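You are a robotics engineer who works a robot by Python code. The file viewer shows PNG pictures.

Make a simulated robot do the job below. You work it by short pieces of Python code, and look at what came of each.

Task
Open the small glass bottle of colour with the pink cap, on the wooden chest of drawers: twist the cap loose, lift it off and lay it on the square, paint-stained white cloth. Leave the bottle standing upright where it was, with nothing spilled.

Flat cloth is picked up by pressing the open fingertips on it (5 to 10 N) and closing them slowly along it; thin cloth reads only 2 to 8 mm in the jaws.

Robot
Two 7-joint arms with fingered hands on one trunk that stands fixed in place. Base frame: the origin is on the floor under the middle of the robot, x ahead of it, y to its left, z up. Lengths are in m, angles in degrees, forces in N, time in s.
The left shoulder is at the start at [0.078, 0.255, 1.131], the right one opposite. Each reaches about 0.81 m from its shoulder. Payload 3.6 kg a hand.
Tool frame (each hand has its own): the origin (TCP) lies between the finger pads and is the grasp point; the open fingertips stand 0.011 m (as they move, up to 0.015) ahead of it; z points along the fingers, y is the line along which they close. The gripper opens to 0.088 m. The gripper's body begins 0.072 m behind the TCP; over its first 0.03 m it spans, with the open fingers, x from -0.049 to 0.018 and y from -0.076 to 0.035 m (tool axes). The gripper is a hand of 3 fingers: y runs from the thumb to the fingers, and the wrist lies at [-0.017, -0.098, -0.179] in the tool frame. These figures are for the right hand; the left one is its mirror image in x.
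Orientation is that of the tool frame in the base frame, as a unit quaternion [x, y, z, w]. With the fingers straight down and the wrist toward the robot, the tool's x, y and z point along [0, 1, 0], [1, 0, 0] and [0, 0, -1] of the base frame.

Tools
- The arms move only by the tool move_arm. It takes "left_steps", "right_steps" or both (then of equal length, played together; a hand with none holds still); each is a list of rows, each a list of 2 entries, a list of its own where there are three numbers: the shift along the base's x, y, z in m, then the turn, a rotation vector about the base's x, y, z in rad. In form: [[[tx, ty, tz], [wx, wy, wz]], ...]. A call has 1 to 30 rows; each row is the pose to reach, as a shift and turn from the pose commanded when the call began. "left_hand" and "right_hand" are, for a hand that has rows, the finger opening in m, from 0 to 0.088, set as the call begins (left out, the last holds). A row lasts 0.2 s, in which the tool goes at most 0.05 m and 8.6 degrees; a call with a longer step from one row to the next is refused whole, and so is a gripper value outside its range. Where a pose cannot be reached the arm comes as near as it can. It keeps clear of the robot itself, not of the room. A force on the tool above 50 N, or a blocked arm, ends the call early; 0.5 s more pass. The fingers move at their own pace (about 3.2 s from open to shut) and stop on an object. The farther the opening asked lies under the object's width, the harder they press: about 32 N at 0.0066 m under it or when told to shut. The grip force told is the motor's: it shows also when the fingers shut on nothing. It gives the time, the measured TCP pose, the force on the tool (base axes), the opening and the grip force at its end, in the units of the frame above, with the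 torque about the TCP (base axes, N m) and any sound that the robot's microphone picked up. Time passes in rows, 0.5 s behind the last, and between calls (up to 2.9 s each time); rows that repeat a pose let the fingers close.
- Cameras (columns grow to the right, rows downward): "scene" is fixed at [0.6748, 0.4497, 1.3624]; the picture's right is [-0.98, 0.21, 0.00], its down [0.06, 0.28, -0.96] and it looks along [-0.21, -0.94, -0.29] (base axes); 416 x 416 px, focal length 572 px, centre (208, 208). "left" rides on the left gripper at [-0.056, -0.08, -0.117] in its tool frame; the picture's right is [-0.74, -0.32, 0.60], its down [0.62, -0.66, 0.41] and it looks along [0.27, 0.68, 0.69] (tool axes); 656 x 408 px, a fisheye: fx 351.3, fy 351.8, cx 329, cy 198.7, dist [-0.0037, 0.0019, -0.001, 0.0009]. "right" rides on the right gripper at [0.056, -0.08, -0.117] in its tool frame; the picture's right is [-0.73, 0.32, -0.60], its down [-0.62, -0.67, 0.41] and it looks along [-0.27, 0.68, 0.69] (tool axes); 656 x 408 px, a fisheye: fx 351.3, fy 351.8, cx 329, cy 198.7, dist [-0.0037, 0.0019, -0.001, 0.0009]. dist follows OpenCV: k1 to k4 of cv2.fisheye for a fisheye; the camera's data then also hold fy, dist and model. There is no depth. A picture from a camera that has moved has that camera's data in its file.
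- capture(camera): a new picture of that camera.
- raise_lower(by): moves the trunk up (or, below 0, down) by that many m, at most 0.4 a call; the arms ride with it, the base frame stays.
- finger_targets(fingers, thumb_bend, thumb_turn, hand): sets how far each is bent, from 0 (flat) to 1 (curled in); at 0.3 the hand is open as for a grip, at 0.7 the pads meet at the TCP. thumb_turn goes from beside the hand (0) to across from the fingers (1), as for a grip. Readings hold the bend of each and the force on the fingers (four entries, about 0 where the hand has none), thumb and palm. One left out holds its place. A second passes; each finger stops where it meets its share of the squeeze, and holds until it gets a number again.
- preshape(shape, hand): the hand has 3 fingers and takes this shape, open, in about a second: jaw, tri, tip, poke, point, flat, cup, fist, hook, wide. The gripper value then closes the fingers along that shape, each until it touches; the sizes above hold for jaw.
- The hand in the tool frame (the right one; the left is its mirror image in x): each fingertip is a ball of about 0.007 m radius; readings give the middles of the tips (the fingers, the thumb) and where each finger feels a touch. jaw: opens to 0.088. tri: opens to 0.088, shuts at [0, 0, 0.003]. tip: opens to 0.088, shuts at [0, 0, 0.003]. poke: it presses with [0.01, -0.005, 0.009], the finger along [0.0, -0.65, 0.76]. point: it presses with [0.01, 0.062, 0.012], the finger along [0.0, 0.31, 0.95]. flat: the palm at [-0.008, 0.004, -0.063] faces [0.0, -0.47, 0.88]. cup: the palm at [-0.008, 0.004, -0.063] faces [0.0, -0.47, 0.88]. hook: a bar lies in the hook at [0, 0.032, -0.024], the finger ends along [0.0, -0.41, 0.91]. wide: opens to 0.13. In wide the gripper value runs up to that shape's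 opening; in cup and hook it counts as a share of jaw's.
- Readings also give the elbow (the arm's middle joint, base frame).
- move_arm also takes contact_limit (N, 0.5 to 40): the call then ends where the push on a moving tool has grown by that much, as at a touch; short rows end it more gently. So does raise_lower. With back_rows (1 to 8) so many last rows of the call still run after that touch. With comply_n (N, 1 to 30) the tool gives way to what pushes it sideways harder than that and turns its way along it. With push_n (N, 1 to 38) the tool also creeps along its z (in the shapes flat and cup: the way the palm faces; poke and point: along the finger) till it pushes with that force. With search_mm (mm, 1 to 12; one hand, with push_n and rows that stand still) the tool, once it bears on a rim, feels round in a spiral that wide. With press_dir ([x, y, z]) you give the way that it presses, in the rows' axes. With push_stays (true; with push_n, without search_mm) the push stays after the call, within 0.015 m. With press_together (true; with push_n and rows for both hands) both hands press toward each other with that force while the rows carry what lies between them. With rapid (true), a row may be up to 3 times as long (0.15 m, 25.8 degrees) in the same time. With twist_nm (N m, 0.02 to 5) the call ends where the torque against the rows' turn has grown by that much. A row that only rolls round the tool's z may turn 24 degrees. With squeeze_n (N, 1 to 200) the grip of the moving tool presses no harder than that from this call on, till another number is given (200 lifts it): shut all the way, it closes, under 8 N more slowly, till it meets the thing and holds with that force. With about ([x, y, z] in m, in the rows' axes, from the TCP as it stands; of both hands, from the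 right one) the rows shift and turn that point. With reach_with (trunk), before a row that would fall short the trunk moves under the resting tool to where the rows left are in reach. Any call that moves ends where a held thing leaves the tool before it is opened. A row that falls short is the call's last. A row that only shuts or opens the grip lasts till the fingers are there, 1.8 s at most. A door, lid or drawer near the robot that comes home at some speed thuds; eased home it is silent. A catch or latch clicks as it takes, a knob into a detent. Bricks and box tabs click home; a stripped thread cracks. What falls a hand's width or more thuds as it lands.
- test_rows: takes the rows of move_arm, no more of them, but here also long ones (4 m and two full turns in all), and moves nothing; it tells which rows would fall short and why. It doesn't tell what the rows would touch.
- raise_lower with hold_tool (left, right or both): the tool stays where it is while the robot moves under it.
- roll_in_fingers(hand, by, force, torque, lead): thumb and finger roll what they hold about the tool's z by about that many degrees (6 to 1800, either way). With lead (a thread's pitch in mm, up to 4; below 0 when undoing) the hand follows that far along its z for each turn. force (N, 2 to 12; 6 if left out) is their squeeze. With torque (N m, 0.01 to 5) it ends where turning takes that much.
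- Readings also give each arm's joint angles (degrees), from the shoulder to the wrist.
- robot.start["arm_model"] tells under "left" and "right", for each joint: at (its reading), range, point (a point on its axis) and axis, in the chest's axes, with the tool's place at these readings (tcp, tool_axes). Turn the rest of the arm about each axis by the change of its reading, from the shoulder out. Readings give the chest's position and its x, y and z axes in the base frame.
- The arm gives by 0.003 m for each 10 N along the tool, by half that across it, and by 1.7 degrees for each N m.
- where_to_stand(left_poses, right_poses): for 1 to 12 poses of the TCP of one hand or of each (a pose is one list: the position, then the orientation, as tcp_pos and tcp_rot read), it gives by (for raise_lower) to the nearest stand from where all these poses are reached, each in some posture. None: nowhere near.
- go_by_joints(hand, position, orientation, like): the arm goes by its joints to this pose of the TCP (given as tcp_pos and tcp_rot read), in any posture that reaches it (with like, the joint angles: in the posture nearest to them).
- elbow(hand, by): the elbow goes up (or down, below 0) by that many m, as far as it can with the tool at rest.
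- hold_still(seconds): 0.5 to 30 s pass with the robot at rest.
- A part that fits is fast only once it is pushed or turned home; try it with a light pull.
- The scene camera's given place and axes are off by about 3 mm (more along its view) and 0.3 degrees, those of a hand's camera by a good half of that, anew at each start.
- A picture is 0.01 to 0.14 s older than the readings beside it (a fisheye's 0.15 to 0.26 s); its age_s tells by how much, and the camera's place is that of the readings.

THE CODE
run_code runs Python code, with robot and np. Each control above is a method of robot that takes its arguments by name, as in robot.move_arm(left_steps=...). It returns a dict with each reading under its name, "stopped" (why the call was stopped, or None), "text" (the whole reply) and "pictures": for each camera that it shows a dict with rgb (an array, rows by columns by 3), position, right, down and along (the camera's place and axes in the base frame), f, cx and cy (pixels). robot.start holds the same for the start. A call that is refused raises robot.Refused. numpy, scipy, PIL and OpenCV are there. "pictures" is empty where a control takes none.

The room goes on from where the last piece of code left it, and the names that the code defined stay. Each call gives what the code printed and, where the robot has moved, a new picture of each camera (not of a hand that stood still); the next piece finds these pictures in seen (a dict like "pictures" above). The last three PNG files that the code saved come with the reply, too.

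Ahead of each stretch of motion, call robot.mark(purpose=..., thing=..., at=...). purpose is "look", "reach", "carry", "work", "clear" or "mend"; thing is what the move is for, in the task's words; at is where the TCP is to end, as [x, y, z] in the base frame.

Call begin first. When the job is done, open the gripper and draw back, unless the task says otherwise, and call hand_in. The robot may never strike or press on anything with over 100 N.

Request:
begin()

```text
The code runs in /workdir/runs/start0.
time: 0.0
left_tcp_pos: [0.4117, -0.0285, 1.1814]
left_tcp_rot: [0.707, 0.707, -0.001, -0.001]
left_force: [0.3, 0.3, 0.1]
left_moment: [0.01, -0.01, 0.01]
left_grip_width: 0.0875
left_grip_force: 0.0
left_shape: jaw
left_bend: [0.3, 0.3, 0.97]
left_finger forces: [0.1, 0.0, 0.0, 0.0, 0.0, 0.0]
left_fingertips: [[-0.0098, 0.0507, 0.0033], [0.0104, 0.0514, 0.0037], [-0.0004, -0.051, 0.001]]
left_joint angles: [119.7, 4.8, -65.5, 102.6, 78.2, -115.4, 91.7]
left_elbow: [0.3646, 0.2551, 1.2545]
right_tcp_pos: [0.4097, -0.4267, 1.1938]
right_tcp_rot: [0.707, 0.707, 0.0, -0.001]
right_force: [0.3, -0.7, 0.6]
right_moment: [0.01, 0.01, 0.01]
right_grip_width: 0.0878
right_grip_force: 0.0
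right_shape: jaw
right_bend: [0.3, 0.3, 0.97]
right_finger forces: [0.0, 0.0, 0.1, 0.0, 0.1, 0.1]
right_fingertips: [[0.0106, 0.0508, 0.0027], [-0.0092, 0.0509, 0.0028], [-0.0005, -0.0514, 0.0008]]
right_joint angles: [28.7, 113.2, 12.1, 112.2, 108.6, -76.3, 25.8]
right_elbow: [0.059, -0.5374, 1.2634]
trunk travel left (down, up): [-0.275, 0.482]
chest position: [0.0606, -0.0019, 1.1325]
chest axes: [[0.9882, 0.0, -0.1533], [0.0002, 1.0, 0.0013], [0.1533, -0.0014, 0.9882]]
at 0 s; pictures: scene, right, left
```

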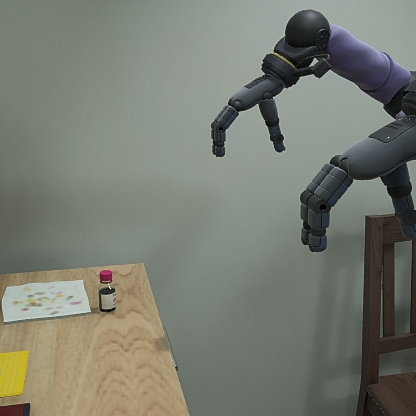

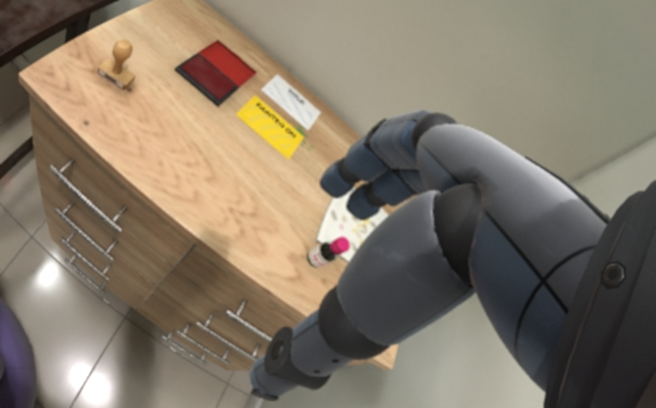

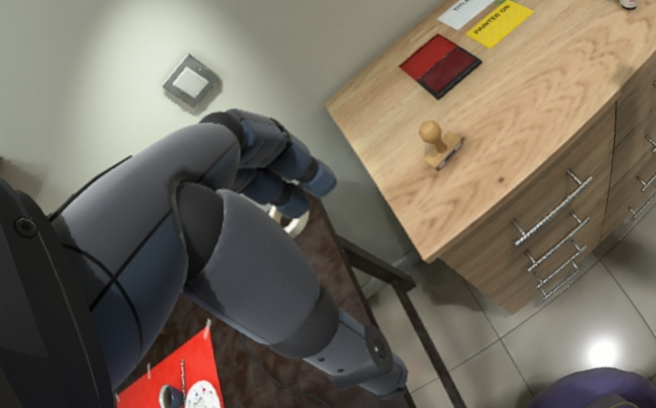

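```python
import pprint
from PIL import Image
S=robot.start
print(S.keys())
for k,p in S['pictures'].items():
    print(k,{a:(b if a!='rgb' else b.shape) for a,b in p.items()})
pprint.pprint(S['arm_model'])
def crop(p,box,s,name):
    im=Image.fromarray(p['rgb']).crop(box); im=im.resize((im.width*s,im.height*s),Image.BICUBIC); im.save(name)
crop(S['pictures']['scene'],(0,240,160,340),7,'a.png')
crop(S['pictures']['right'],(280,180,420,300),7,'b.png')
crop(S['pictures']['left'],(556,0,656,70),8,'c.png')
```

```text
dict_keys(['stopped', 'text', 'time', 'left_tcp_pos', 'left_tcp_rot', 'left_force', 'left_moment', 'left_grip_width', 'left_grip_force', 'left_shape', 'left_bend', 'left_finger forces', 'left_fingertips', 'left_joint angles', 'left_elbow', 'right_tcp_pos', 'right_tcp_rot', 'right_force', 'right_moment', 'right_grip_width', 'right_grip_force', 'right_shape', 'right_bend', 'right_finger forces', 'right_fingertips', 'right_joint angles', 'right_elbow', 'trunk travel left (down, up)', 'chest position', 'chest axes', 'pictures', 'arm_model'])
scene {'position': array([0.6748, 0.4497, 1.3624]), 'right': array([-0.9767,  0.2144,  0.    ]), 'down': array([ 0.0612,  0.2787, -0.9584]), 'along': array([-0.2055, -0.9361, -0.2853]), 'f': 571.5, 'cx': 208.0, 'cy': 208.0, 'age_s': 0.052, 'rgb': (416, 416, 3)}
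right {'position': array([ 0.3291, -0.37  ,  1.3102]), 'right': array([ 0.3179, -0.7356,  0.5983]), 'down': array([-0.6654, -0.6225, -0.412 ]), 'along': array([ 0.6754, -0.2671, -0.6873]), 'f': 351.3, 'cx': 329.0, 'cy': 198.7, 'fy': 351.8, 'dist': array([-0.0037,  0.0019, -0.001 ,  0.0009]), 'model': 'fisheye', 'age_s': 0.225, 'rgb': (408, 656, 3)}
left {'position': array([ 0.3333, -0.0849,  1.2993]), 'right': array([-0.3192, -0.7339, -0.5997]), 'down': array([-0.6668,  0.6236, -0.4082]), 'along': array([ 0.6734,  0.2696, -0.6884]), 'f': 351.3, 'cx': 329.0, 'cy': 198.7, 'fy': 351.8, 'dist': array([-0.0037,  0.0019, -0.001 ,  0.0009]), 'model': 'fisheye', 'age_s': 0.215, 'rgb': (408, 656, 3)}
{'left': {'at': [119.73, 4.75, -65.48, 102.57, 78.2, -115.39, 91.7],
          'axis': [[-0.0002, -1.0, 0.0013],
                   [-0.4985, 0.0013, 0.8669],
                   [-0.8639, -0.0834, -0.4967],
                   [0.4833, -0.4147, -0.771],
                   [0.3262, 0.9026, -0.2809],
                   [-0.6964, 0.0285, -0.7171],
                   [-0.7173, 0.001, 0.6967]],
          'point': [[0.0166, 0.1881, 0.0002],
                    [0.0166, 0.2561, 0.0002],
                    [0.0975, 0.2639, 0.0466],
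                    [0.282, 0.2557, 0.1667],
                    [0.2757, 0.1692, 0.2093],
                    [0.2118, -0.0076, 0.2643],
                    [0.2512, -0.0077, 0.226]],
          'range': [[-66.0, 170.0],
                    [-23.0, 147.0],
                    [-147.0, 147.0],
                    [2.0, 144.0],
                    [-164.0, 164.0],
                    [-115.0, 115.0],
                    [-172.0, 172.0]],
          'slides': [False, False, False, False, False, False, False],
          'tcp': [0.3359, -0.0246, 0.1025],
          'tool_axes': [[-0.0001, 1.0, -0.0016],
                        [0.9881, 0.0004, 0.1536],
                        [0.1536, -0.0015, -0.9881]]},
 'right': {'at': [28.69, 113.24, 12.09, 112.16, 108.62, -76.26, 25.82],
           'axis': [[-0.0002, -1.0, 0.0013],
                    [-0.8758, -0.0005, -0.4827],
                    [-0.1907, -0.9183, 0.3468],
                    [-0.617, 0.3869, 0.6853],
                    [0.7791, 0.4235, 0.4623],
                    [0.3025, -0.8998, 0.3145],
                    [0.7185, -0.0016, -0.6956]],
           'point': [[0.0165, -0.1851, 0.0007],
                     [0.0165, -0.2531, 0.0008],
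                     [-0.0013, -0.339, 0.0333],
                     [-0.0207, -0.5372, 0.1277],
                     [0.0543, -0.522, 0.1867],
                     [0.2069, -0.4391, 0.2773],
                     [0.2464, -0.4392, 0.239]],
           'range': [[-66.0, 170.0],
                     [-23.0, 147.0],
                     [-147.0, 147.0],
                     [2.0, 144.0],
                     [-164.0, 164.0],
                     [-115.0, 115.0],
                     [-172.0, 172.0]],
           'slides': [False, False, False, False, False, False, False],
           'tcp': [0.3313, -0.4227, 0.1156],
           'tool_axes': [[0.0005, 1.0, -0.0017],
                         [0.9879, -0.0002, 0.1552],
                         [0.1552, -0.0018, -0.9879]]}}
at 0 s; pictures: a.png, b.png, c.png
```

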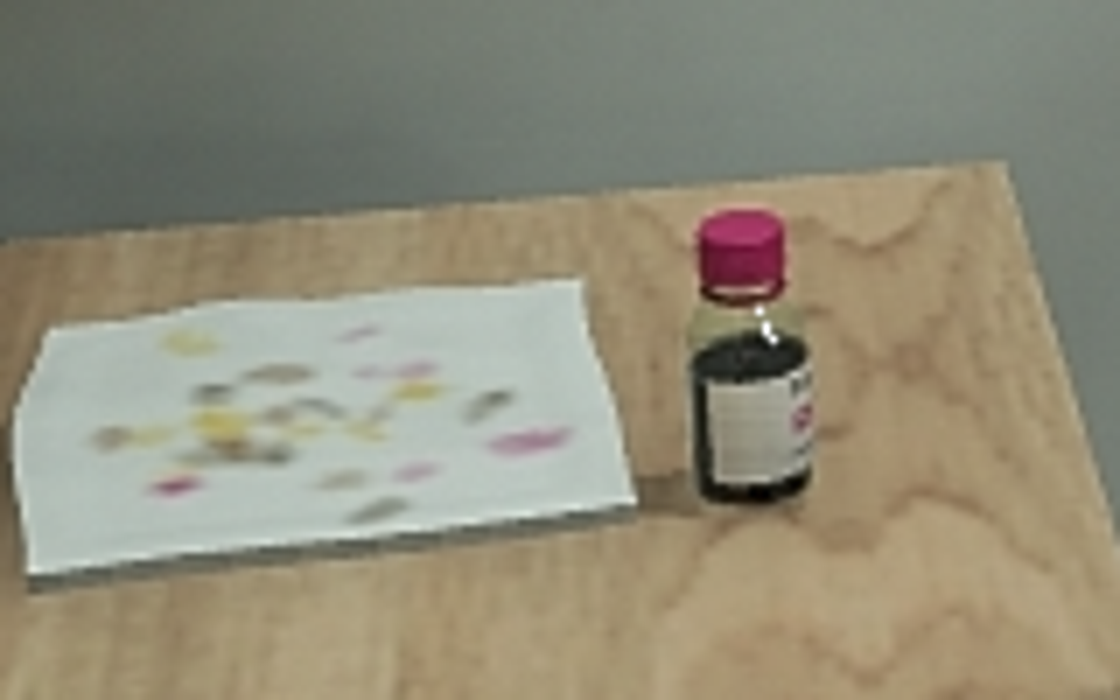

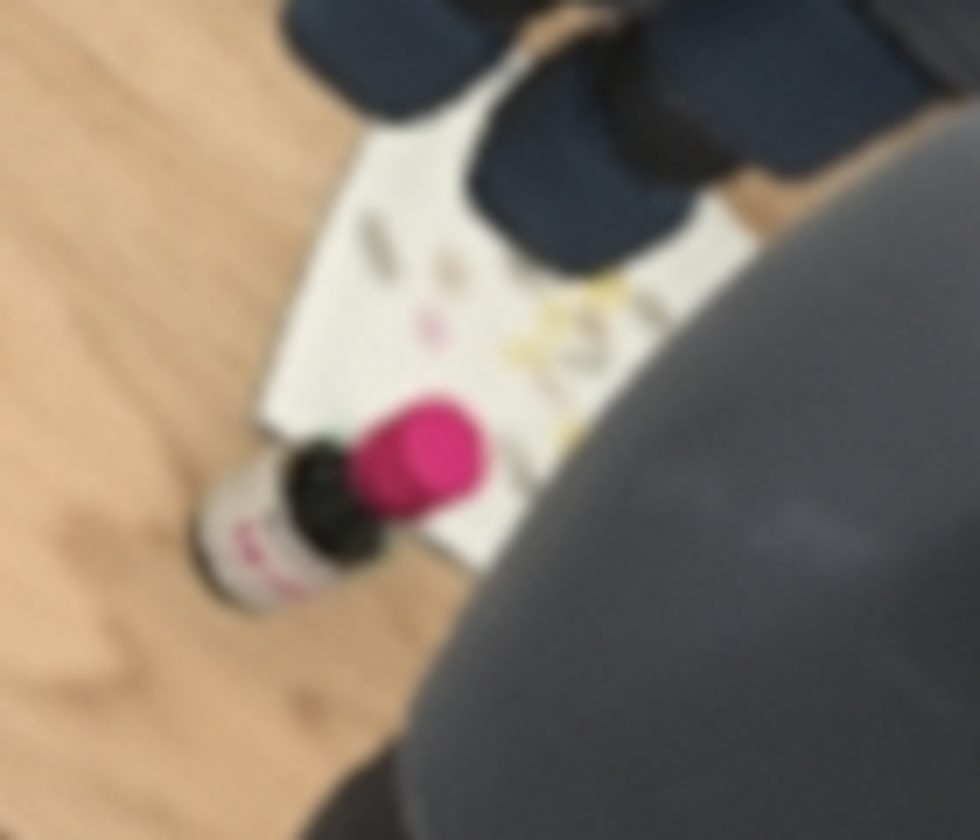

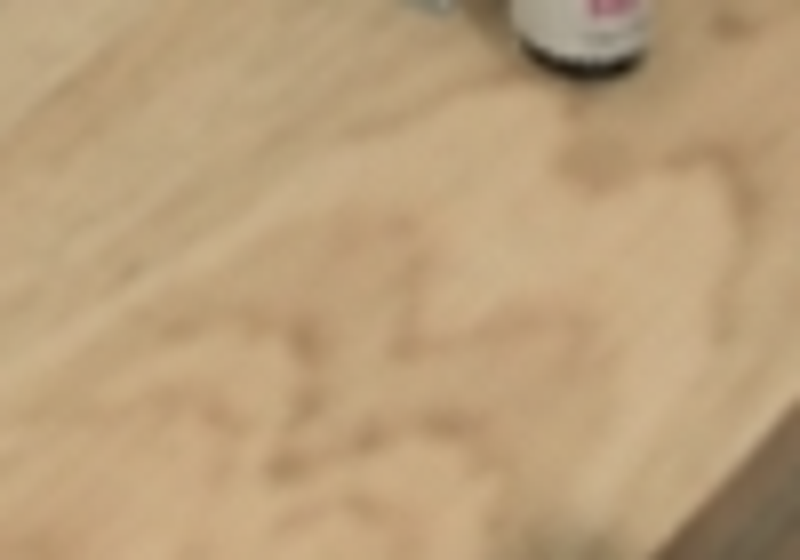

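```python
import cv2
from scipy.spatial.transform import Rotation as Rot
np.set_printoptions(precision=4,suppress=True)
def ray(p,u,v):
    if p.get('model')=='fisheye':
        x=(u-p['cx'])/p['f'];y=(v-p['cy'])/p['fy'];td=np.hypot(x,y);t=td;k=p['dist']
        for i in range(20): t=td/(1+k[0]*t**2+k[1]*t**4+k[2]*t**6+k[3]*t**8)
        d=np.array([np.sin(t)*x/td,np.sin(t)*y/td,np.cos(t)])
    else: d=np.array([(u-p['cx'])/p['f'],(v-p['cy'])/p['f'],1])
    d=d[0]*p['right']+d[1]*p['down']+d[2]*p['along']
    return np.array(p['position']),d/np.linalg.norm(d)
def proj(p,X):
    q=np.array(X)-p['position'];c=np.array([q@p['right'],q@p['down'],q@p['along']])
    if p.get('model')=='fisheye':
        r=np.hypot(c[0],c[1]);t=np.arctan2(r,c[2]);k=p['dist'];td=t*(1+k[0]*t**2+k[1]*t**4+k[2]*t**6+k[3]*t**8)
        return np.array([p['cx']+p['f']*td*c[0]/r,p['cy']+p['fy']*td*c[1]/r])
    return np.array([p['cx']+p['f']*c[0]/c[2],p['cy']+p['f']*c[1]/c[2]])
def tri(*rs):
    A=0;b=0
    for o,d in rs:
        M=np.eye(3)-np.outer(d,d);A=A+M;b=b+M@o
    X=np.linalg.solve(A,b)
    return X,[round(float(np.linalg.norm(np.cross(X-o,d))),4) for o,d in rs]
def onz(r,z):
    o,d=r;return o+d*(z-o[2])/d[2]
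P=S['pictures'];sc,ri,le=P['scene'],P['right'],P['left']
a=lambda x,y:ray(sc,x/7,240+y/7)
b=lambda x,y:ray(ri,280+x/7-.5,180+y/7-.5)
c=lambda x,y:ray(le,556+x/8-.5,y/8-.5)
print('captop',tri(a(741,227),b(443,449)))
print('cloth corner',tri(a(636,502),b(260,415)))
print('liquid',tri(a(750,357),b(338,500)))
print('stain',tri(a(378,510),b(378,247)),tri(a(415,472),b(431,328)))
print('chest corner',tri(a(1005,160),ray(ri,393,368)))
print('chest corner near',tri(ray(le,428,262),ray(ri,19,75)))
print('knot',tri(ray(le,501,181),ray(ri,86,123)))
print('stamp',tri(ray(le,430,131),ray(ri,122,49)))
print('yellow',tri(ray(le,534,12),ray(ri,290,158),ray(sc,28,351)))
```

```text
captop (array([ 0.6472, -0.5684,  0.9356]), [0.0026, 0.0026])
cloth corner (array([ 0.6795, -0.5561,  0.8635]), [0.0024, 0.0024])
liquid (array([ 0.647 , -0.5676,  0.8981]), [0.0021, 0.0021])
stain (array([ 0.7476, -0.5667,  0.8631]), [0.0024, 0.0024]) (array([ 0.7387, -0.5906,  0.8618]), [0.0024, 0.0024])
chest corner (array([ 0.554 , -0.8014,  0.8559]), [0.0011, 0.0011])
chest corner near (array([ 0.5469, -0.0047,  0.8591]), [0.0005, 0.0005])
knot (array([ 0.5716, -0.1544,  0.8607]), [0.0015, 0.0015])
stamp (array([ 0.6664, -0.1204,  0.9284]), [0.0019, 0.0019])
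yellow (array([ 0.7864, -0.4421,  0.8609]), [0.0009, 0.0009, 0.0006])
at 0 s; pictures: none, as the robot has not moved
```

```python
for n,(x,y) in dict(c1=(636,502),c2=(581,281),c3=(50,328),c4=(27,574)).items(): print(n,onz(a(x,y),0.861))
for n,(x,y) in dict(c1=(260,415),e=(480,572),e2=(365,130),e3=(530,45),e4=(715,195)).items(): print(n,onz(b(x,y),0.865))
def Rdown(yaw): # tool y along the azimuth yaw, fingers down
    t=np.radians(yaw);y=np.array([np.cos(t),np.sin(t),0]);z=np.array([0,0,-1.]);return Rot.from_matrix(np.c_[np.cross(y,z),y,z])
def Rside(yaw,tilt): # left hand; tool z along azimuth yaw, tilted down; fingers on its left
    t=np.radians(yaw);k=np.radians(tilt)
    z=np.array([np.cos(t)*np.cos(k),np.sin(t)*np.cos(k),-np.sin(k)]);y=np.array([-np.sin(t),np.cos(t),0]);return Rot.from_matrix(np.c_[np.cross(y,z),y,z])
def pose(p,R): return [float(v) for v in list(p)+list(R.as_quat())]
def wts(**k):
    try:
        r=robot.where_to_stand(**k);return r['text']
    except robot.Refused as e: return 'REF '+str(e)
print('L at bottle',wts(left_poses=[pose([.647,-.568,.885],Rside(-85,15))]))
for y in (-.2,-.25,-.3,-.35,-.4,-.45):
    print('L',y,wts(left_poses=[pose([.60,y,.885],Rside(-70,15))]))
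print('R cap',wts(right_poses=[pose([.647,-.568,.93],Rdown(-30))]))
for p in ([.72,-.60],[.74,-.62],[.76,-.64]):
    print('R cloth',p,wts(right_poses=[pose(p+[.875],Rdown(-35))]))
```

```text
c1 [ 0.6811 -0.5651  0.861 ]
c2 [ 0.6944 -0.72    0.861 ]
c3 [ 0.8504 -0.7187  0.861 ]
c4 [ 0.8385 -0.5575  0.861 ]
c1 [ 0.6755 -0.554   0.865 ]
e [ 0.6794 -0.6263  0.865 ]
e2 [ 0.7723 -0.5472  0.865 ]
e3 [ 0.8423 -0.5824  0.865 ]
e4 [ 0.8474 -0.6586  0.865 ]
L at bottle by: None
L -0.2 by: -0.1
L -0.25 by: -0.2
L -0.3 by: -0.2
L -0.35 by: None
L -0.4 by: None
L -0.45 by: None
R cap by: -0.2
R cloth [0.72, -0.6] by: -0.2
R cloth [0.74, -0.62] by: None
R cloth [0.76, -0.64] by: None
at 0 s; pictures: scene
```

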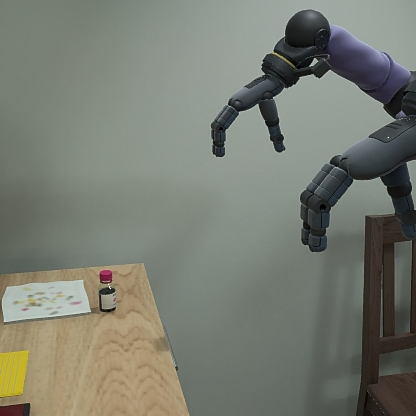

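```python
from scipy.optimize import least_squares
AM=S['arm_model']
def fk(h,q,chest):
    m=AM[h];T=np.eye(4);pts=[]
    for i in range(7):
        p=np.array(m['point'][i]);ax=np.array(m['axis'][i]);ax/=np.linalg.norm(ax)
        pts.append(T[:3,:3]@p+T[:3,3])
        R=Rot.from_rotvec(ax*np.radians(q[i]-m['at'][i])).as_matrix()
        A=np.eye(4);A[:3,:3]=R;A[:3,3]=p-R@p;T=T@A
    cp,ca=chest;C=np.array(ca).T
    return cp+C@(T[:3,:3]@m['tcp']+T[:3,3]),C@T[:3,:3]@np.array(m['tool_axes']).T,[cp+C@p for p in pts]
def chest_of(r): return np.array(r['chest position']),np.array(r['chest axes'])
def ik(h,p,R,q0,chest):
    rg=np.array(AM[h]['range'])
    def f(q):
        pp,RR,_=fk(h,q,chest)
        return np.r_[(pp-p)*1000,Rot.from_matrix(RR@R.as_matrix().T).as_rotvec()*200,(q-q0)*0.01]
    s=least_squares(f,np.clip(q0,rg[:,0]+.1,rg[:,1]-.1),bounds=(rg[:,0],rg[:,1]))
    return s.x,np.linalg.norm(s.fun[:6])
ch=chest_of(S)
for h in ('left','right'): print(fk(h,S[h+'_joint angles'],ch))
for yaw in (-60,-45,-30,-15,0,15,30):
    print(yaw,ik('right',np.array([.647,-.568,.93]),Rdown(yaw),np.array(S['right_joint angles']),ch),wts(right_poses=[pose([.647,-.568,.93],Rdown(yaw))]))
for p in ([.72,-.59],[.73,-.59],[.73,-.60],[.74,-.60],[.73,-.62],[.75,-.60]):
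    print(p,[wts(right_poses=[pose(p+[.875],Rdown(yw))]) for yw in (-55,-45,-35,-25,-15)])
```

```text
(array([ 0.4084, -0.0263,  1.182 ]), array([[-0.0008,  1.    , -0.    ],
       [ 1.    ,  0.0008,  0.0002],
       [ 0.0001, -0.    , -1.    ]]), [array([0.0771, 0.1862, 1.1304]), array([0.0771, 0.2542, 1.1305]), array([0.1642, 0.262 , 1.1639]), array([0.3649, 0.2538, 1.2542]), array([0.3653, 0.1673, 1.2971]), array([ 0.3107, -0.0096,  1.361 ]), array([ 0.3437, -0.0097,  1.3171])])
(array([ 0.4055, -0.4247,  1.1952]), array([[-0.0004,  1.    ,  0.0015],
       [ 1.    ,  0.0004, -0.0009],
       [-0.0009,  0.0015, -1.    ]]), [array([ 0.077 , -0.187 ,  1.1304]), array([ 0.077 , -0.255 ,  1.1304]), array([ 0.0644, -0.341 ,  1.1651]), array([ 0.0597, -0.5394,  1.261 ]), array([ 0.1428, -0.5242,  1.3078]), array([ 0.3074, -0.4413,  1.3741]), array([ 0.3406, -0.4413,  1.3302])])
-60 (array([ 74.406 ,  44.4488, -40.4992,  54.8215,  25.6703, -83.7546,
        56.2952]), np.float64(0.008460163531869808)) by: -0.2
-45 (array([ 71.1082,  47.6913, -37.0134,  58.4377,  32.1902, -77.506 ,
        41.8577]), np.float64(0.007568944235522955)) by: -0.2
-30 (array([ 69.6225,  49.8263, -34.6728,  58.1919,  41.0765, -71.6748,
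        24.977 ]), np.float64(0.0075178644959705745)) by: -0.2
-15 (array([ 70.3004,  50.4974, -33.3374,  54.0499,  51.6061, -67.8879,
         5.0757]), np.float64(0.008797488040928617)) by: -0.2
0 (array([ 73.6741,  49.0614, -32.4365,  45.25  ,  61.7432, -67.6838,
       -17.7758]), np.float64(0.012990552688006399)) by: -0.2
15 (array([ 82.3192,  44.1697, -31.8572,  27.1374,  68.0282, -70.881 ,
       -44.368 ]), np.float64(0.034519968812145786)) by: -0.2
30 (array([ 90.2434,  40.1405, -31.3189,  11.177 ,  70.0601, -74.1004,
       -67.3134]), np.float64(12.930516262691272)) by: None
[0.72, -0.59] ['by: -0.2', 'by: -0.2', 'by: -0.2', 'by: -0.2', 'by: None']
[0.73, -0.59] ['by: None', 'by: None', 'by: None', 'by: None', 'by: None']
[0.73, -0.6] ['by: None', 'by: None', 'by: None', 'by: None', 'by: None']
[0.74, -0.6] ['by: None', 'by: None', 'by: None', 'by: None', 'by: None']
[0.73, -0.62] ['by: None', 'by: None', 'by: None', 'by: None', 'by: None']
[0.75, -0.6] ['by: None', 'by: None', 'by: None', 'by: None', 'by: None']
at 0 s; pictures: scene
```

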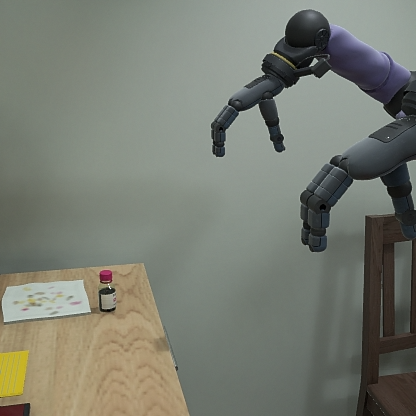

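```python
def tr(**k):
    try: return robot.test_rows(**k)['text']
    except robot.Refused as e: return 'REF '+str(e)
CMD={h:(np.array(S[h+'_tcp_pos']),Rot.from_quat(S[h+'_tcp_rot'])) for h in ('left','right')}
def row(h,p,R): return [[float(v) for v in np.array(p)-CMD[h][0]],[float(v) for v in (R*CMD[h][1].inv()).as_rotvec()]]
print(tr(right_steps=[row('right',[.647,-.568,1.0],Rdown(-30)),row('right',[.647,-.568,.93],Rdown(-30)),row('right',[.72,-.595,.875],Rdown(-30))]))
print(tr(right_steps=[row('right',[.647,-.568,1.0],Rdown(-30)),row('right',[.75,-.62,.875],Rdown(-30))]))
print(tr(left_steps=[row('left',[.55,-.2,.95],Rside(-60,20)),row('left',[.60,-.27,.885],Rside(-60,20))]))
# side table edge as the cut of two planes
def plane(p,u1,u2):
    o,d1=ray(p,*u1);_,d2=ray(p,*u2);n=np.cross(d1,d2);return n/np.linalg.norm(n),o
n,o=plane(ri,(0,66),(110,8))
for u in ((318,200),(360,300),(414,405)):
    oo,d=ray(le,*u);print(oo+d*((o-oo)@n)/(d@n),onz((oo,d),.75))
crop(le,(0,0,656,408),2,'a.png');crop(ri,(0,0,656,408),2,'b.png');crop(sc,(190,0,416,270),4,'c.png')
```

```text
right hand would fall short: row 3 (row 3: joint 1 at its end (1 is at the shoulder); short by 0.054 m and 0.0 degrees; the last pose is in reach with the trunk moved by -0.1 m; with reach_with the robot looks for a place from which the rows are in reach)
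right fingertips at the last pose, as now bent (base frame): [[0.768, -0.61, 0.873], [0.758, -0.627, 0.873], [0.675, -0.568, 0.875]]
right hand would fall short: row 2 (row 2: joint 1 at its end (1 is at the shoulder); short by 0.103 m and 0.0 degrees; the last pose is in reach with the trunk moved by -0.25 m; with reach_with the robot looks for a place from which the rows are in reach)
right fingertips at the last pose, as now bent (base frame): [[0.798, -0.635, 0.873], [0.788, -0.652, 0.873], [0.705, -0.593, 0.875]]
left hand would fall short: row 2 (row 2: joint 2 at its end (1 is at the shoulder); short by 0.011 m and 0.0 degrees; the last pose is in reach with the trunk moved by -0.05 m; with reach_with the robot looks for a place from which the rows are in reach)
left fingertips at the last pose, as now bent (base frame): [[0.647, -0.248, 0.894], [0.643, -0.242, 0.875], [0.556, -0.294, 0.886]]
[0.9626 0.1876 0.6791] [0.8906 0.1565 0.75  ]
[0.6501 0.1906 0.6858] [0.6169 0.1617 0.75  ]
[0.3988 0.1621 0.7249] [0.3959 0.1513 0.75  ]
at 0 s; pictures: scene, a.png, b.png, c.png
```

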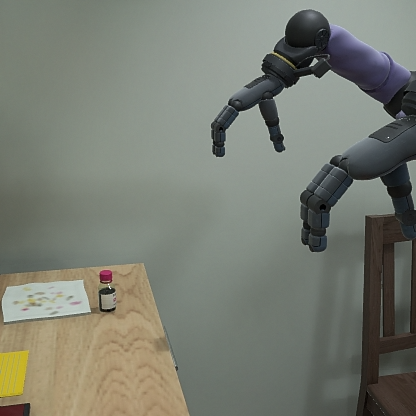

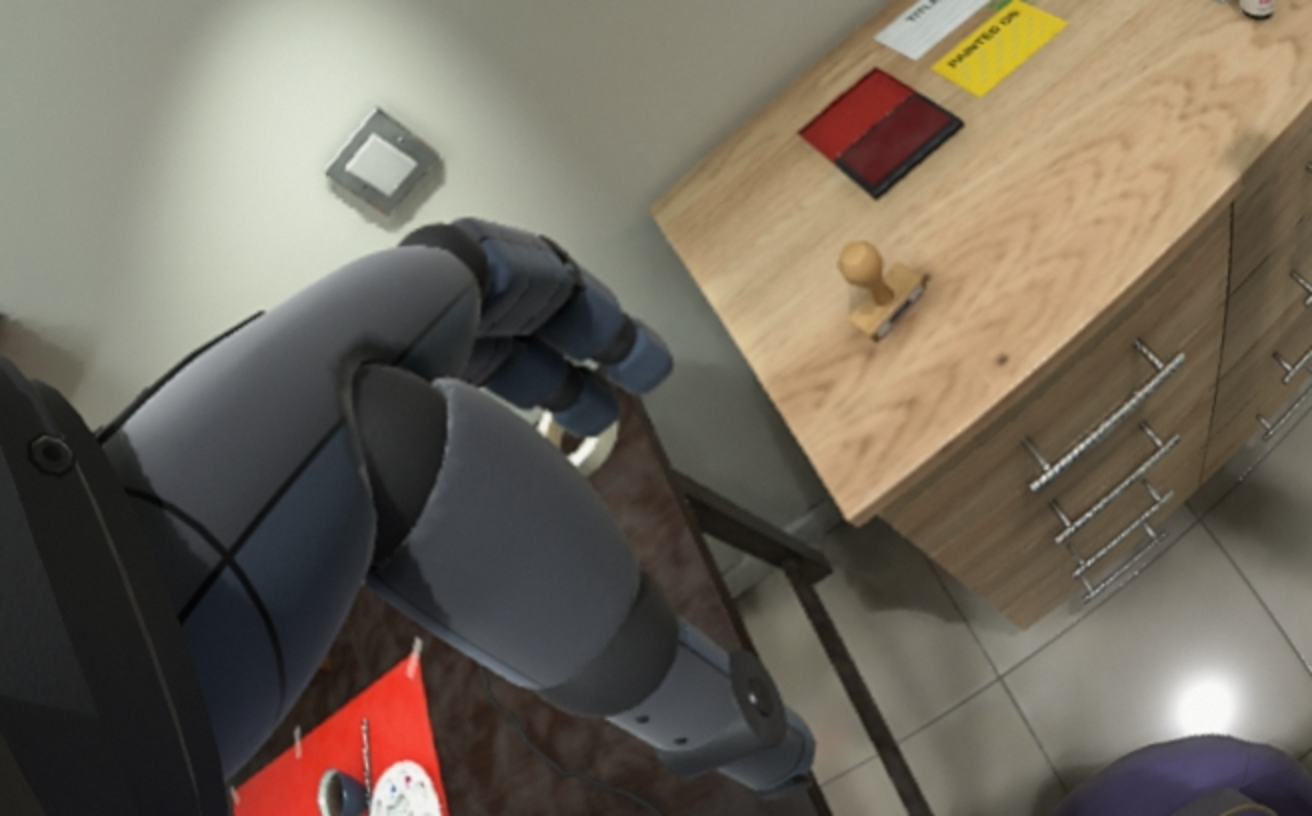

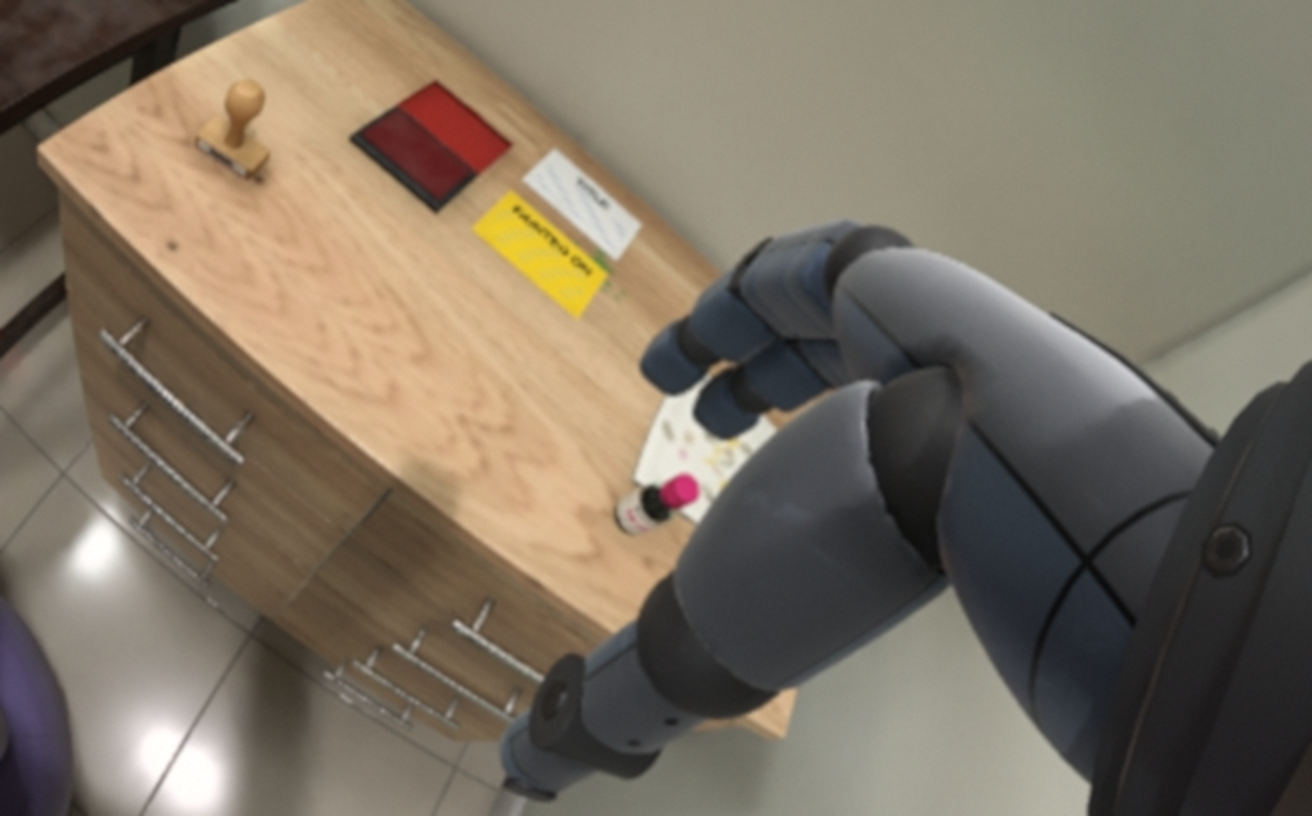

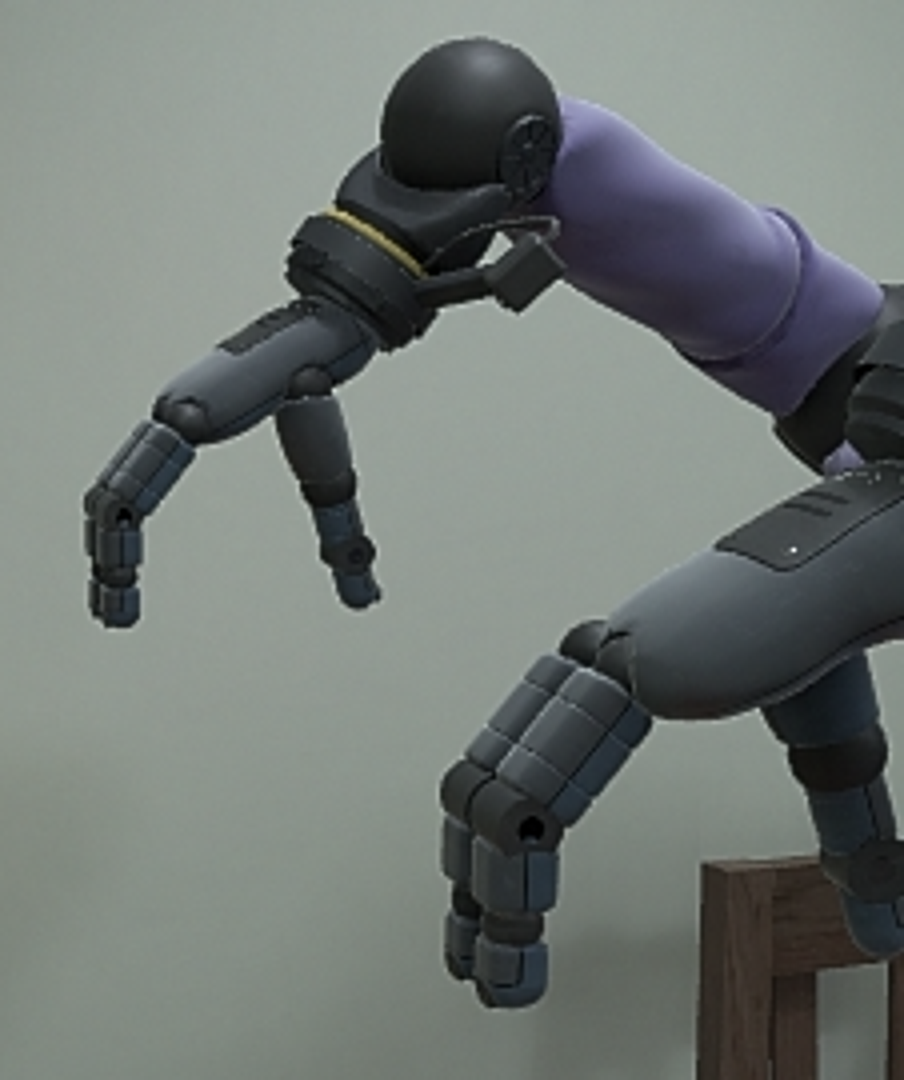

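```python
from scipy.spatial.transform import Slerp
from scipy.interpolate import PchipInterpolator
def path(h,wps,n=None,vmax=0.04,wmax=7.0,ease=True):
    ps=np.array([CMD[h][0]]+[np.array(w[0],float) for w in wps]);Rs=[CMD[h][1]]+[w[1] for w in wps]
    c=[max(np.linalg.norm(ps[i+1]-ps[i])/vmax,np.degrees((Rs[i+1]*Rs[i].inv()).magnitude())/wmax,1e-3) for i in range(len(wps))]
    t=np.r_[0,np.cumsum(c)]
    if n is None: n=max(2,int(np.ceil(t[-1]*(1.2 if ease else 1)))+(1 if ease else 0))
    v=np.ones(n)
    if ease and n>=6: v[0]=v[-1]=.35;v[1]=v[-2]=.75
    s=np.minimum(np.cumsum(v)/v.sum()*t[-1],t[-1])
    Pp=PchipInterpolator(t,ps)(s);Rr=Slerp(t,Rot.concatenate(Rs))(s)
    return [(Pp[i],Rr[i]) for i in range(n)]
def rows(h,pl): return [row(h,p,R) for p,R in pl]
def show(r,hs=('left','right')):
    print('t',r['time'],'stopped',r['stopped'])
    for h in hs: print(h,{k[len(h)+1:]:r[k] for k in r if k.startswith(h+'_')})
    for l in r['text'].split('\n'):
        if not l.startswith(('left_','right_','time')): print('  |',l)
LAST=S
def go(left=None,right=None,**k):
    global LAST
    kw={}
    if left: kw['left_steps']=rows('left',left)
    if right: kw['right_steps']=rows('right',right)
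    r=robot.move_arm(**kw,**k);LAST=r
    for h,pl in (('left',left),('right',right)):
        if pl: CMD[h]=pl[-1] if r['stopped'] is None else (np.array(r[h+'_tcp_pos']),Rot.from_quat(r[h+'_tcp_rot']))
    show(r);return r
def simq(h,pl,r,chest=None):
    q=np.array(r[h+'_joint angles']);chest=chest or chest_of(r)
    for i,(p,R) in enumerate(pl):
        q,e=ik(h,np.array(p),R,q,chest)
        if i%3==2 or i==len(pl)-1: print(i,q.round(0),round(e,1),'elbow',fk(h,q,chest)[2][3].round(3))
    return q
for yaw in (-35,-50,-70):
    L=path('left',[([.52,-.175,1.165],Rside(yaw,28))]);print(yaw,len(L));simq('left',L,S)
    Rr=path('right',[([.60,-.54,1.225],Rdown(-30))],n=len(L))
    print(tr(left_steps=rows('left',L),right_steps=rows('right',Rr)))
    for y in (-.22,-.25,-.28): print(y,wts(left_poses=[pose([.605,y,.885],Rside(yaw,28))]))
simq('right',Rr,S)
```

```text
-35 15
2 [ 118.    3.  -67.  102.   71. -112.  102.] 0.0 elbow [0.368 0.244 1.247]
5 [ 116.   -0.  -70.  101.   60. -110.  119.] 0.0 elbow [0.371 0.226 1.235]
8 [ 114.   -5.  -74.   98.   49. -109.  135.] 0.0 elbow [0.371 0.197 1.221]
11 [ 112.  -13.  -78.   90.   38. -109.  151.] 0.0 elbow [0.366 0.158 1.206]
14 [ 111.  -19.  -81.   81.   31. -108.  162.] 0.0 elbow [0.356 0.125 1.194]
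every row is in reach
left fingertips at the last pose, as now bent (base frame): [[0.555, -0.135, 1.173], [0.547, -0.13, 1.156], [0.491, -0.215, 1.165]]
right fingertips at the last pose, as now bent (base frame): [[0.648, -0.555, 1.223], [0.638, -0.572, 1.223], [0.555, -0.513, 1.225]]
-0.22 by: None
-0.25 by: None
-0.28 by: None
-50 14
2 [ 117.    4.  -67.  102.   71. -111.  101.] 0.0 elbow [0.37  0.248 1.242]
5 [ 114.    2.  -69.  102.   60. -105.  116.] 0.0 elbow [0.376 0.236 1.224]
8 [ 111.   -2.  -72.  100.   47. -101.  131.] 0.0 elbow [0.379 0.215 1.204]
11 [107.  -8. -76.  95.  33. -99. 147.] 0.0 elbow [0.378 0.184 1.182]
13 [106. -10. -77.  92.  28. -98. 153.] 0.0 elbow [0.376 0.17  1.174]
every row is in reach
left fingertips at the last pose, as now bent (base frame): [[0.563, -0.146, 1.173], [0.557, -0.139, 1.156], [0.481, -0.207, 1.165]]
right fingertips at the last pose, as now bent (base frame): [[0.648, -0.555, 1.223], [0.638, -0.572, 1.223], [0.555, -0.513, 1.225]]
-0.22 by: -0.2
-0.25 by: -0.2
-0.28 by: None
-70 13
2 [ 116.    5.  -65.  102.   72. -108.   98.] 0.0 elbow [0.372 0.253 1.236]
5 [111.   4. -66. 103.  60. -99. 109.] 0.0 elbow [0.381 0.251 1.207]
8 [104.   2. -68. 102.  47. -90. 122.] 0.0 elbow [0.387 0.24  1.173]
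11 [ 98.  -1. -70.  99.  32. -81. 134.] 0.0 elbow [0.389 0.222 1.139]
12 [ 98.  -1. -70.  98.  30. -80. 136.] 0.0 elbow [0.388 0.219 1.135]
every row is in reach
left fingertips at the last pose, as now bent (base frame): [[0.57, -0.162, 1.173], [0.567, -0.154, 1.156], [0.472, -0.191, 1.165]]
right fingertips at the last pose, as now bent (base frame): [[0.648, -0.555, 1.223], [0.638, -0.572, 1.223], [0.555, -0.513, 1.225]]
-0.22 by: -0.2
-0.25 by: -0.2
-0.28 by: -0.2
2 [ 18. 119.  15. 104. 109. -71.  26.] 0.0 elbow [ 0.081 -0.525  1.289]
5 [  4. 126.  19.  90. 110. -67.  27.] 0.0 elbow [ 0.118 -0.504  1.317]
8 [ -9. 132.  22.  74. 114. -66.  26.] 0.0 elbow [ 0.168 -0.478  1.331]
11 [-23. 139.  26.  54. 118. -67.  24.] 0.0 elbow [ 0.227 -0.448  1.326]
12 [-25. 141.  26.  50. 119. -68.  23.] 0.0 elbow [ 0.236 -0.443  1.324]
at 0 s; pictures: scene
```

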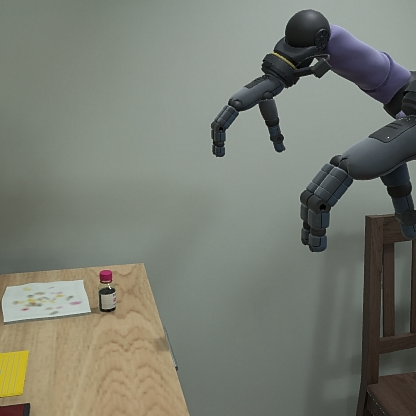

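```python
pR=np.array([.61,-.55,1.22]);RR=Rdown(-20)
q,e=ik('right',pR,RR,np.array([115,45,-60,50,60,-95,20.]),chest_of(S));print(q,e,fk('right',q,chest_of(S))[2][3])
assert e<1
robot.mark(purpose='reach',thing='pink cap of the small glass bottle',at=[.647,-.568,.931])
r=robot.preshape(shape='tip',hand='right')
r=robot.go_by_joints(hand='right',position=pR.tolist(),orientation=RR.as_quat().tolist(),like=q.tolist());show(r,['right'])
CMD['right']=(pR,RR)
robot.mark(purpose='reach',thing='place where the left hand will hold the bottle',at=[.545,-.17,1.165])
r=go(left=path('left',[([.545,-.17,1.165],Rside(-62,27))]),left_hand=0.075)
```

```text
[119.5433  46.4455 -61.1472  41.4449  57.9756 -92.5738   7.1877] 0.0016750096717241443 [ 0.29   -0.4636  1.2269]
t 6.0 stopped None
right {'tcp_pos': [0.6109, -0.5499, 1.2212], 'tcp_rot': [0.82, 0.572, -0.001, -0.001], 'force': [-0.3, -0.4, 0.4], 'moment': [0.01, 0.0, 0.0], 'grip_width': 0.0878, 'grip_force': 0.1, 'shape': 'tip', 'bend': [0.3, 0.3, 0.97], 'finger forces': [0.0, 0.0, 0.1, 0.0, 0.0, 0.0], 'fingertips': [[0.0106, 0.0508, 0.0027], [-0.0092, 0.0509, 0.0028], [-0.0006, -0.0517, 0.0013]], 'joint angles': [118.5, 47.1, -58.2, 43.7, 56.1, -94.4, 7.8], 'elbow': [0.2902, -0.4651, 1.2271]}
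  | trunk travel left (down, up): [-0.275, 0.482]
  | chest position: [0.0618, -0.0008, 1.1345]
  | chest axes: [[0.9881, 0.0002, -0.1538], [0.0, 1.0, 0.0013], [0.1538, -0.0013, 0.9881]]
t 9.1 stopped None
left {'tcp_pos': [0.5455, -0.1691, 1.165], 'tcp_rot': [0.441, 0.73, -0.269, 0.448], 'force': [-0.1, 0.9, 0.5], 'moment': [-0.03, 0.0, 0.03], 'grip_width': 0.0743, 'grip_force': 0.0, 'shape': 'jaw', 'bend': [0.36, 0.37, 0.98], 'finger forces': [0.0, 0.0, 0.0, 0.0, 0.0, 0.0], 'fingertips': [[-0.0099, 0.0438, 0.0043], [0.0098, 0.0447, 0.0034], [-0.0004, -0.0445, 0.002]], 'joint angles': [107.2, -1.1, -79.8, 95.0, 32.8, -80.1, 149.0], 'elbow': [0.3843, 0.2205, 1.1825]}
right {'tcp_pos': [0.6109, -0.5498, 1.2213], 'tcp_rot': [0.82, 0.572, -0.001, -0.001], 'force': [-0.7, 0.3, -0.6], 'moment': [-0.01, -0.03, 0.01], 'grip_width': 0.0878, 'grip_force': 0.1, 'shape': 'tip', 'bend': [0.3, 0.3, 0.97], 'finger forces': [0.1, 0.0, 0.0, 0.0, 0.1, 0.1], 'fingertips': [[0.0106, 0.0508, 0.0027], [-0.0092, 0.0509, 0.0028], [-0.0006, -0.0517, 0.0013]], 'joint angles': [118.5, 47.1, -58.2, 43.9, 56.1, -94.4, 7.8], 'elbow': [0.2902, -0.4651, 1.2271]}
  | left joints allow a turn about the tool's z of: [360.0, -70.0]
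  | trunk travel left (down, up): [-0.275, 0.482]
  | chest position: [0.0619, -0.001, 1.1345]
  | chest axes: [[0.9881, 0.0002, -0.1539], [0.0, 1.0, 0.0015], [0.1539, -0.0015, 0.9881]]
at 9 s; pictures: scene, right, left
```

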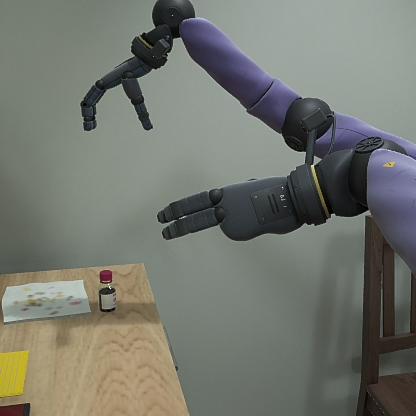

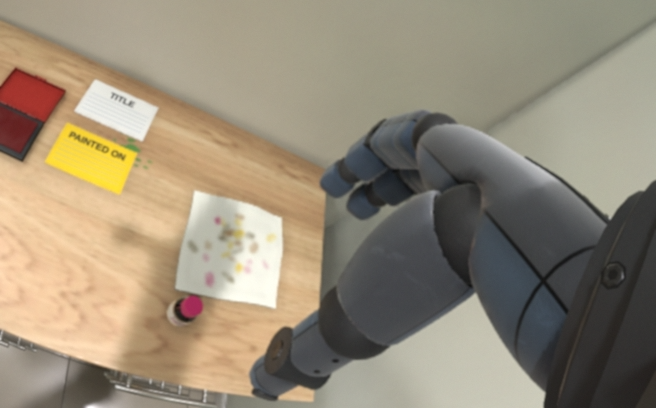

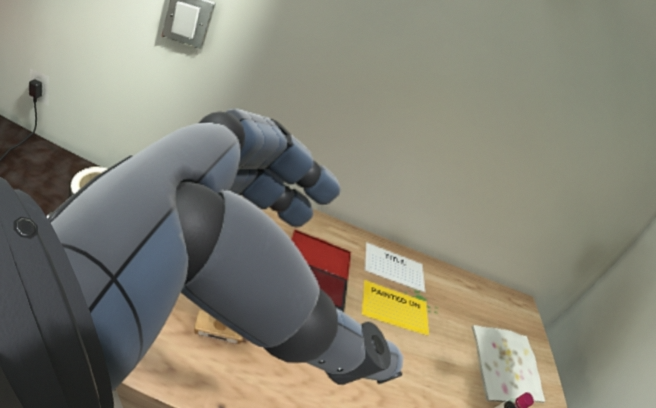

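```python
P1=dict(seen)
robot.mark(purpose='reach',thing='pink cap of the small glass bottle',at=[.647,-.568,.931])
r=robot.raise_lower(by=-0.22);show(r);LAST=r
```

```text
t 13.0 stopped None
left {'tcp_pos': [0.5448, -0.1693, 0.9448], 'tcp_rot': [0.439, 0.733, -0.266, 0.447], 'force': [-0.6, 1.1, 0.7], 'moment': [-0.01, 0.02, -0.01], 'grip_width': 0.0743, 'grip_force': 0.1, 'shape': 'jaw', 'bend': [0.36, 0.37, 0.98], 'finger forces': [0.0, 0.0, 0.1, 0.1, 0.0, 0.0], 'fingertips': [[-0.0099, 0.0438, 0.0043], [0.0098, 0.0447, 0.0034], [-0.0004, -0.0445, 0.002]], 'joint angles': [84.6, -23.9, -51.5, 109.4, -7.5, -108.5, 111.4], 'elbow': [0.4222, 0.1067, 0.7886]}
right {'tcp_pos': [0.6089, -0.5492, 1.0008], 'tcp_rot': [0.821, 0.571, -0.001, -0.001], 'force': [0.3, 0.0, 0.1], 'moment': [0.02, -0.03, -0.02], 'grip_width': 0.0878, 'grip_force': 0.1, 'shape': 'tip', 'bend': [0.3, 0.3, 0.97], 'finger forces': [0.0, 0.0, 0.0, 0.0, 0.0, 0.1], 'fingertips': [[0.0106, 0.0508, 0.0027], [-0.0092, 0.0509, 0.0028], [-0.0006, -0.0517, 0.0013]], 'joint angles': [115.0, 55.7, -25.1, 74.2, 46.1, -116.1, 10.7], 'elbow': [0.3585, -0.5068, 0.9387]}
  | trunk travel left (down, up): [-0.055, 0.702]
  | chest position: [0.1596, -0.001, 0.9117]
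  | chest axes: [[0.9145, 0.0007, -0.4045], [0.0, 1.0, 0.0019], [0.4045, -0.0017, 0.9145]]
at 13 s; pictures: scene, right, left
```

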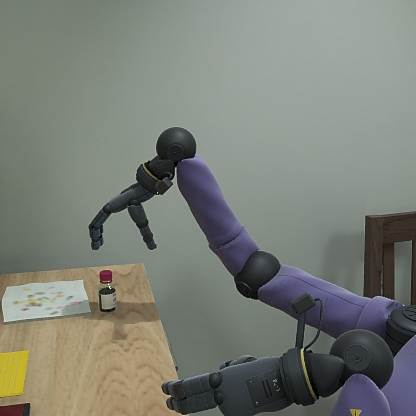

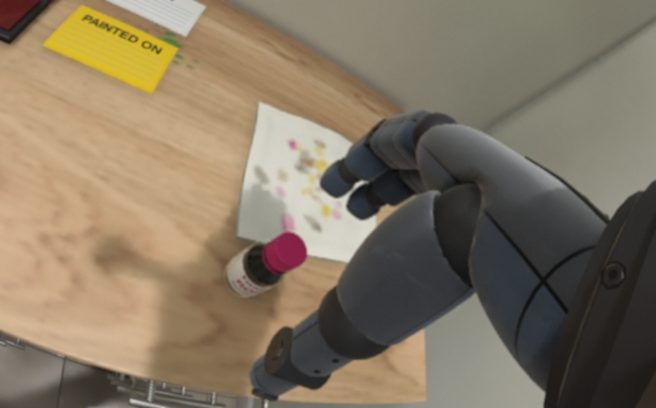

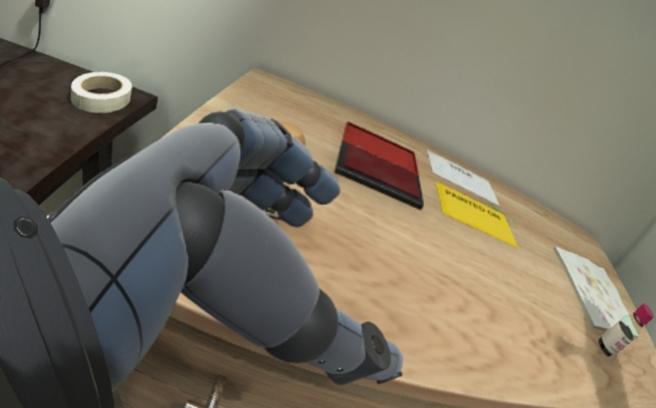

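```python
P2=dict(seen)
def capmask(p,X,rad=40):
    u=proj(p,X);im=p['rgb'].astype(float)
    s=((im[...,0]+im[...,2])/2-im[...,1])/(im.sum(2)/3+10)
    return s,u
from scipy import ndimage as ndi
def capcont(p,X,th=0.3,k=6,rad=40):
    s,u=capmask(p,X);x0=max(0,int(u[0])-rad);y0=max(0,int(u[1])-rad)
    ss=cv2.resize(s[y0:y0+2*rad,x0:x0+2*rad],None,fx=k,fy=k,interpolation=cv2.INTER_CUBIC)
    lab,n=ndi.label(ss>th);l=lab[int((u[1]-y0)*k),int((u[0]-x0)*k)]
    if l==0: l=1+np.argmax(ndi.sum(ss>th,lab,range(1,n+1)))
    m=(lab==l).astype(np.uint8)
    cn=max(cv2.findContours(m,cv2.RETR_EXTERNAL,cv2.CHAIN_APPROX_NONE)[0],key=len)[:,0]
    off=0.5 if p.get('model')=='fisheye' else 0
    return (cn+.5)/k+[x0,y0]-off,(np.array(ndi.center_of_mass(m))[::-1]+.5)/k+[x0,y0]-off
X0=[.647,-.568,.928]
views={'sc':sc,'r0':ri,'r1':P1['right'],'r2':P2['right'],'l2':P2['left']}
cs={k:capcont(p,X0,0.38) for k,p in views.items()}
rs={k:ray(views[k],*cs[k][1]) for k in views}
print({k:v[1] for k,v in cs.items()})
print('all',tri(*rs.values()));print('right',tri(rs['r0'],rs['r1'],rs['r2']));print('r2 l2',tri(rs['r2'],rs['l2']));print('r2 sc',tri(rs['r2'],rs['sc']))
from PIL import ImageDraw
def over(p,c,rings,s,rad,zc=.9):
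    u=proj(p,[c[0],c[1],zc]);x0=int(u[0])-rad;y0=int(u[1])-rad
    im=Image.fromarray(p['rgb']).crop((x0,y0,x0+2*rad,y0+2*rad)).resize((2*rad*s,2*rad*s),Image.BICUBIC);d=ImageDraw.Draw(im)
    off=0.5 if p.get('model')=='fisheye' else 0
    for z,rr in rings:
        pts=[tuple((proj(p,[c[0]+rr*np.cos(t),c[1]+rr*np.sin(t),z])+off-[x0,y0])*s) for t in np.linspace(0,2*np.pi,50)];d.line(pts,fill=(0,255,255))
    return im
def cat(ims,name):
    o=Image.new('RGB',(sum(i.width for i in ims),max(i.height for i in ims)));x=0
    for i in ims:o.paste(i,(x,0));x+=i.width
    o.save(name)
C=tri(rs['r1'],rs['r2'],rs['r2'],rs['l2'])[0];print(C)
rings=[(.859,.016),(.903,.016),(C[2]-.008,.0115),(C[2]+.008,.0115)]
cat([over(P2['right'],C,rings,6,50),over(P2['left'],C,rings,8,38),over(P2['scene'],C,rings,10,30)],'a.png')
print('side table corner',tri(ray(le,318,198),ray(P2['left'],157,97)))
print('yellow corner',tri(ray(P2['right'],152,92),ray(P2['left'],517,246),ray(P1['right'],121,193),ray(P1['left'],429,335)))
```

```text
{'sc': array([106.0764, 275.6897]), 'r0': array([339.0822, 245.5495]), 'r1': array([190.7259, 306.467 ]), 'r2': array([283.52  , 253.0473]), 'l2': array([643.4346, 314.1122])}
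all (array([ 0.6445, -0.5661,  0.9301]), [0.0046, 0.0026, 0.0015, 0.0019, 0.0015])
right (array([ 0.6435, -0.5664,  0.9277]), [0.0004, 0.0004, 0.0006])
r2 l2 (array([ 0.6431, -0.5647,  0.9317]), [0.0013, 0.0013])
r2 sc (array([ 0.6462, -0.5679,  0.9293]), [0.0031, 0.0031])
[ 0.6427 -0.565   0.9315]
side table corner (array([0.8585, 0.1175, 0.8027]), [0.0205, 0.0205])
yellow corner (array([ 0.7829, -0.4407,  0.8627]), [0.0016, 0.0017, 0.0008, 0.0005])
at 13 s; pictures: a.png
```

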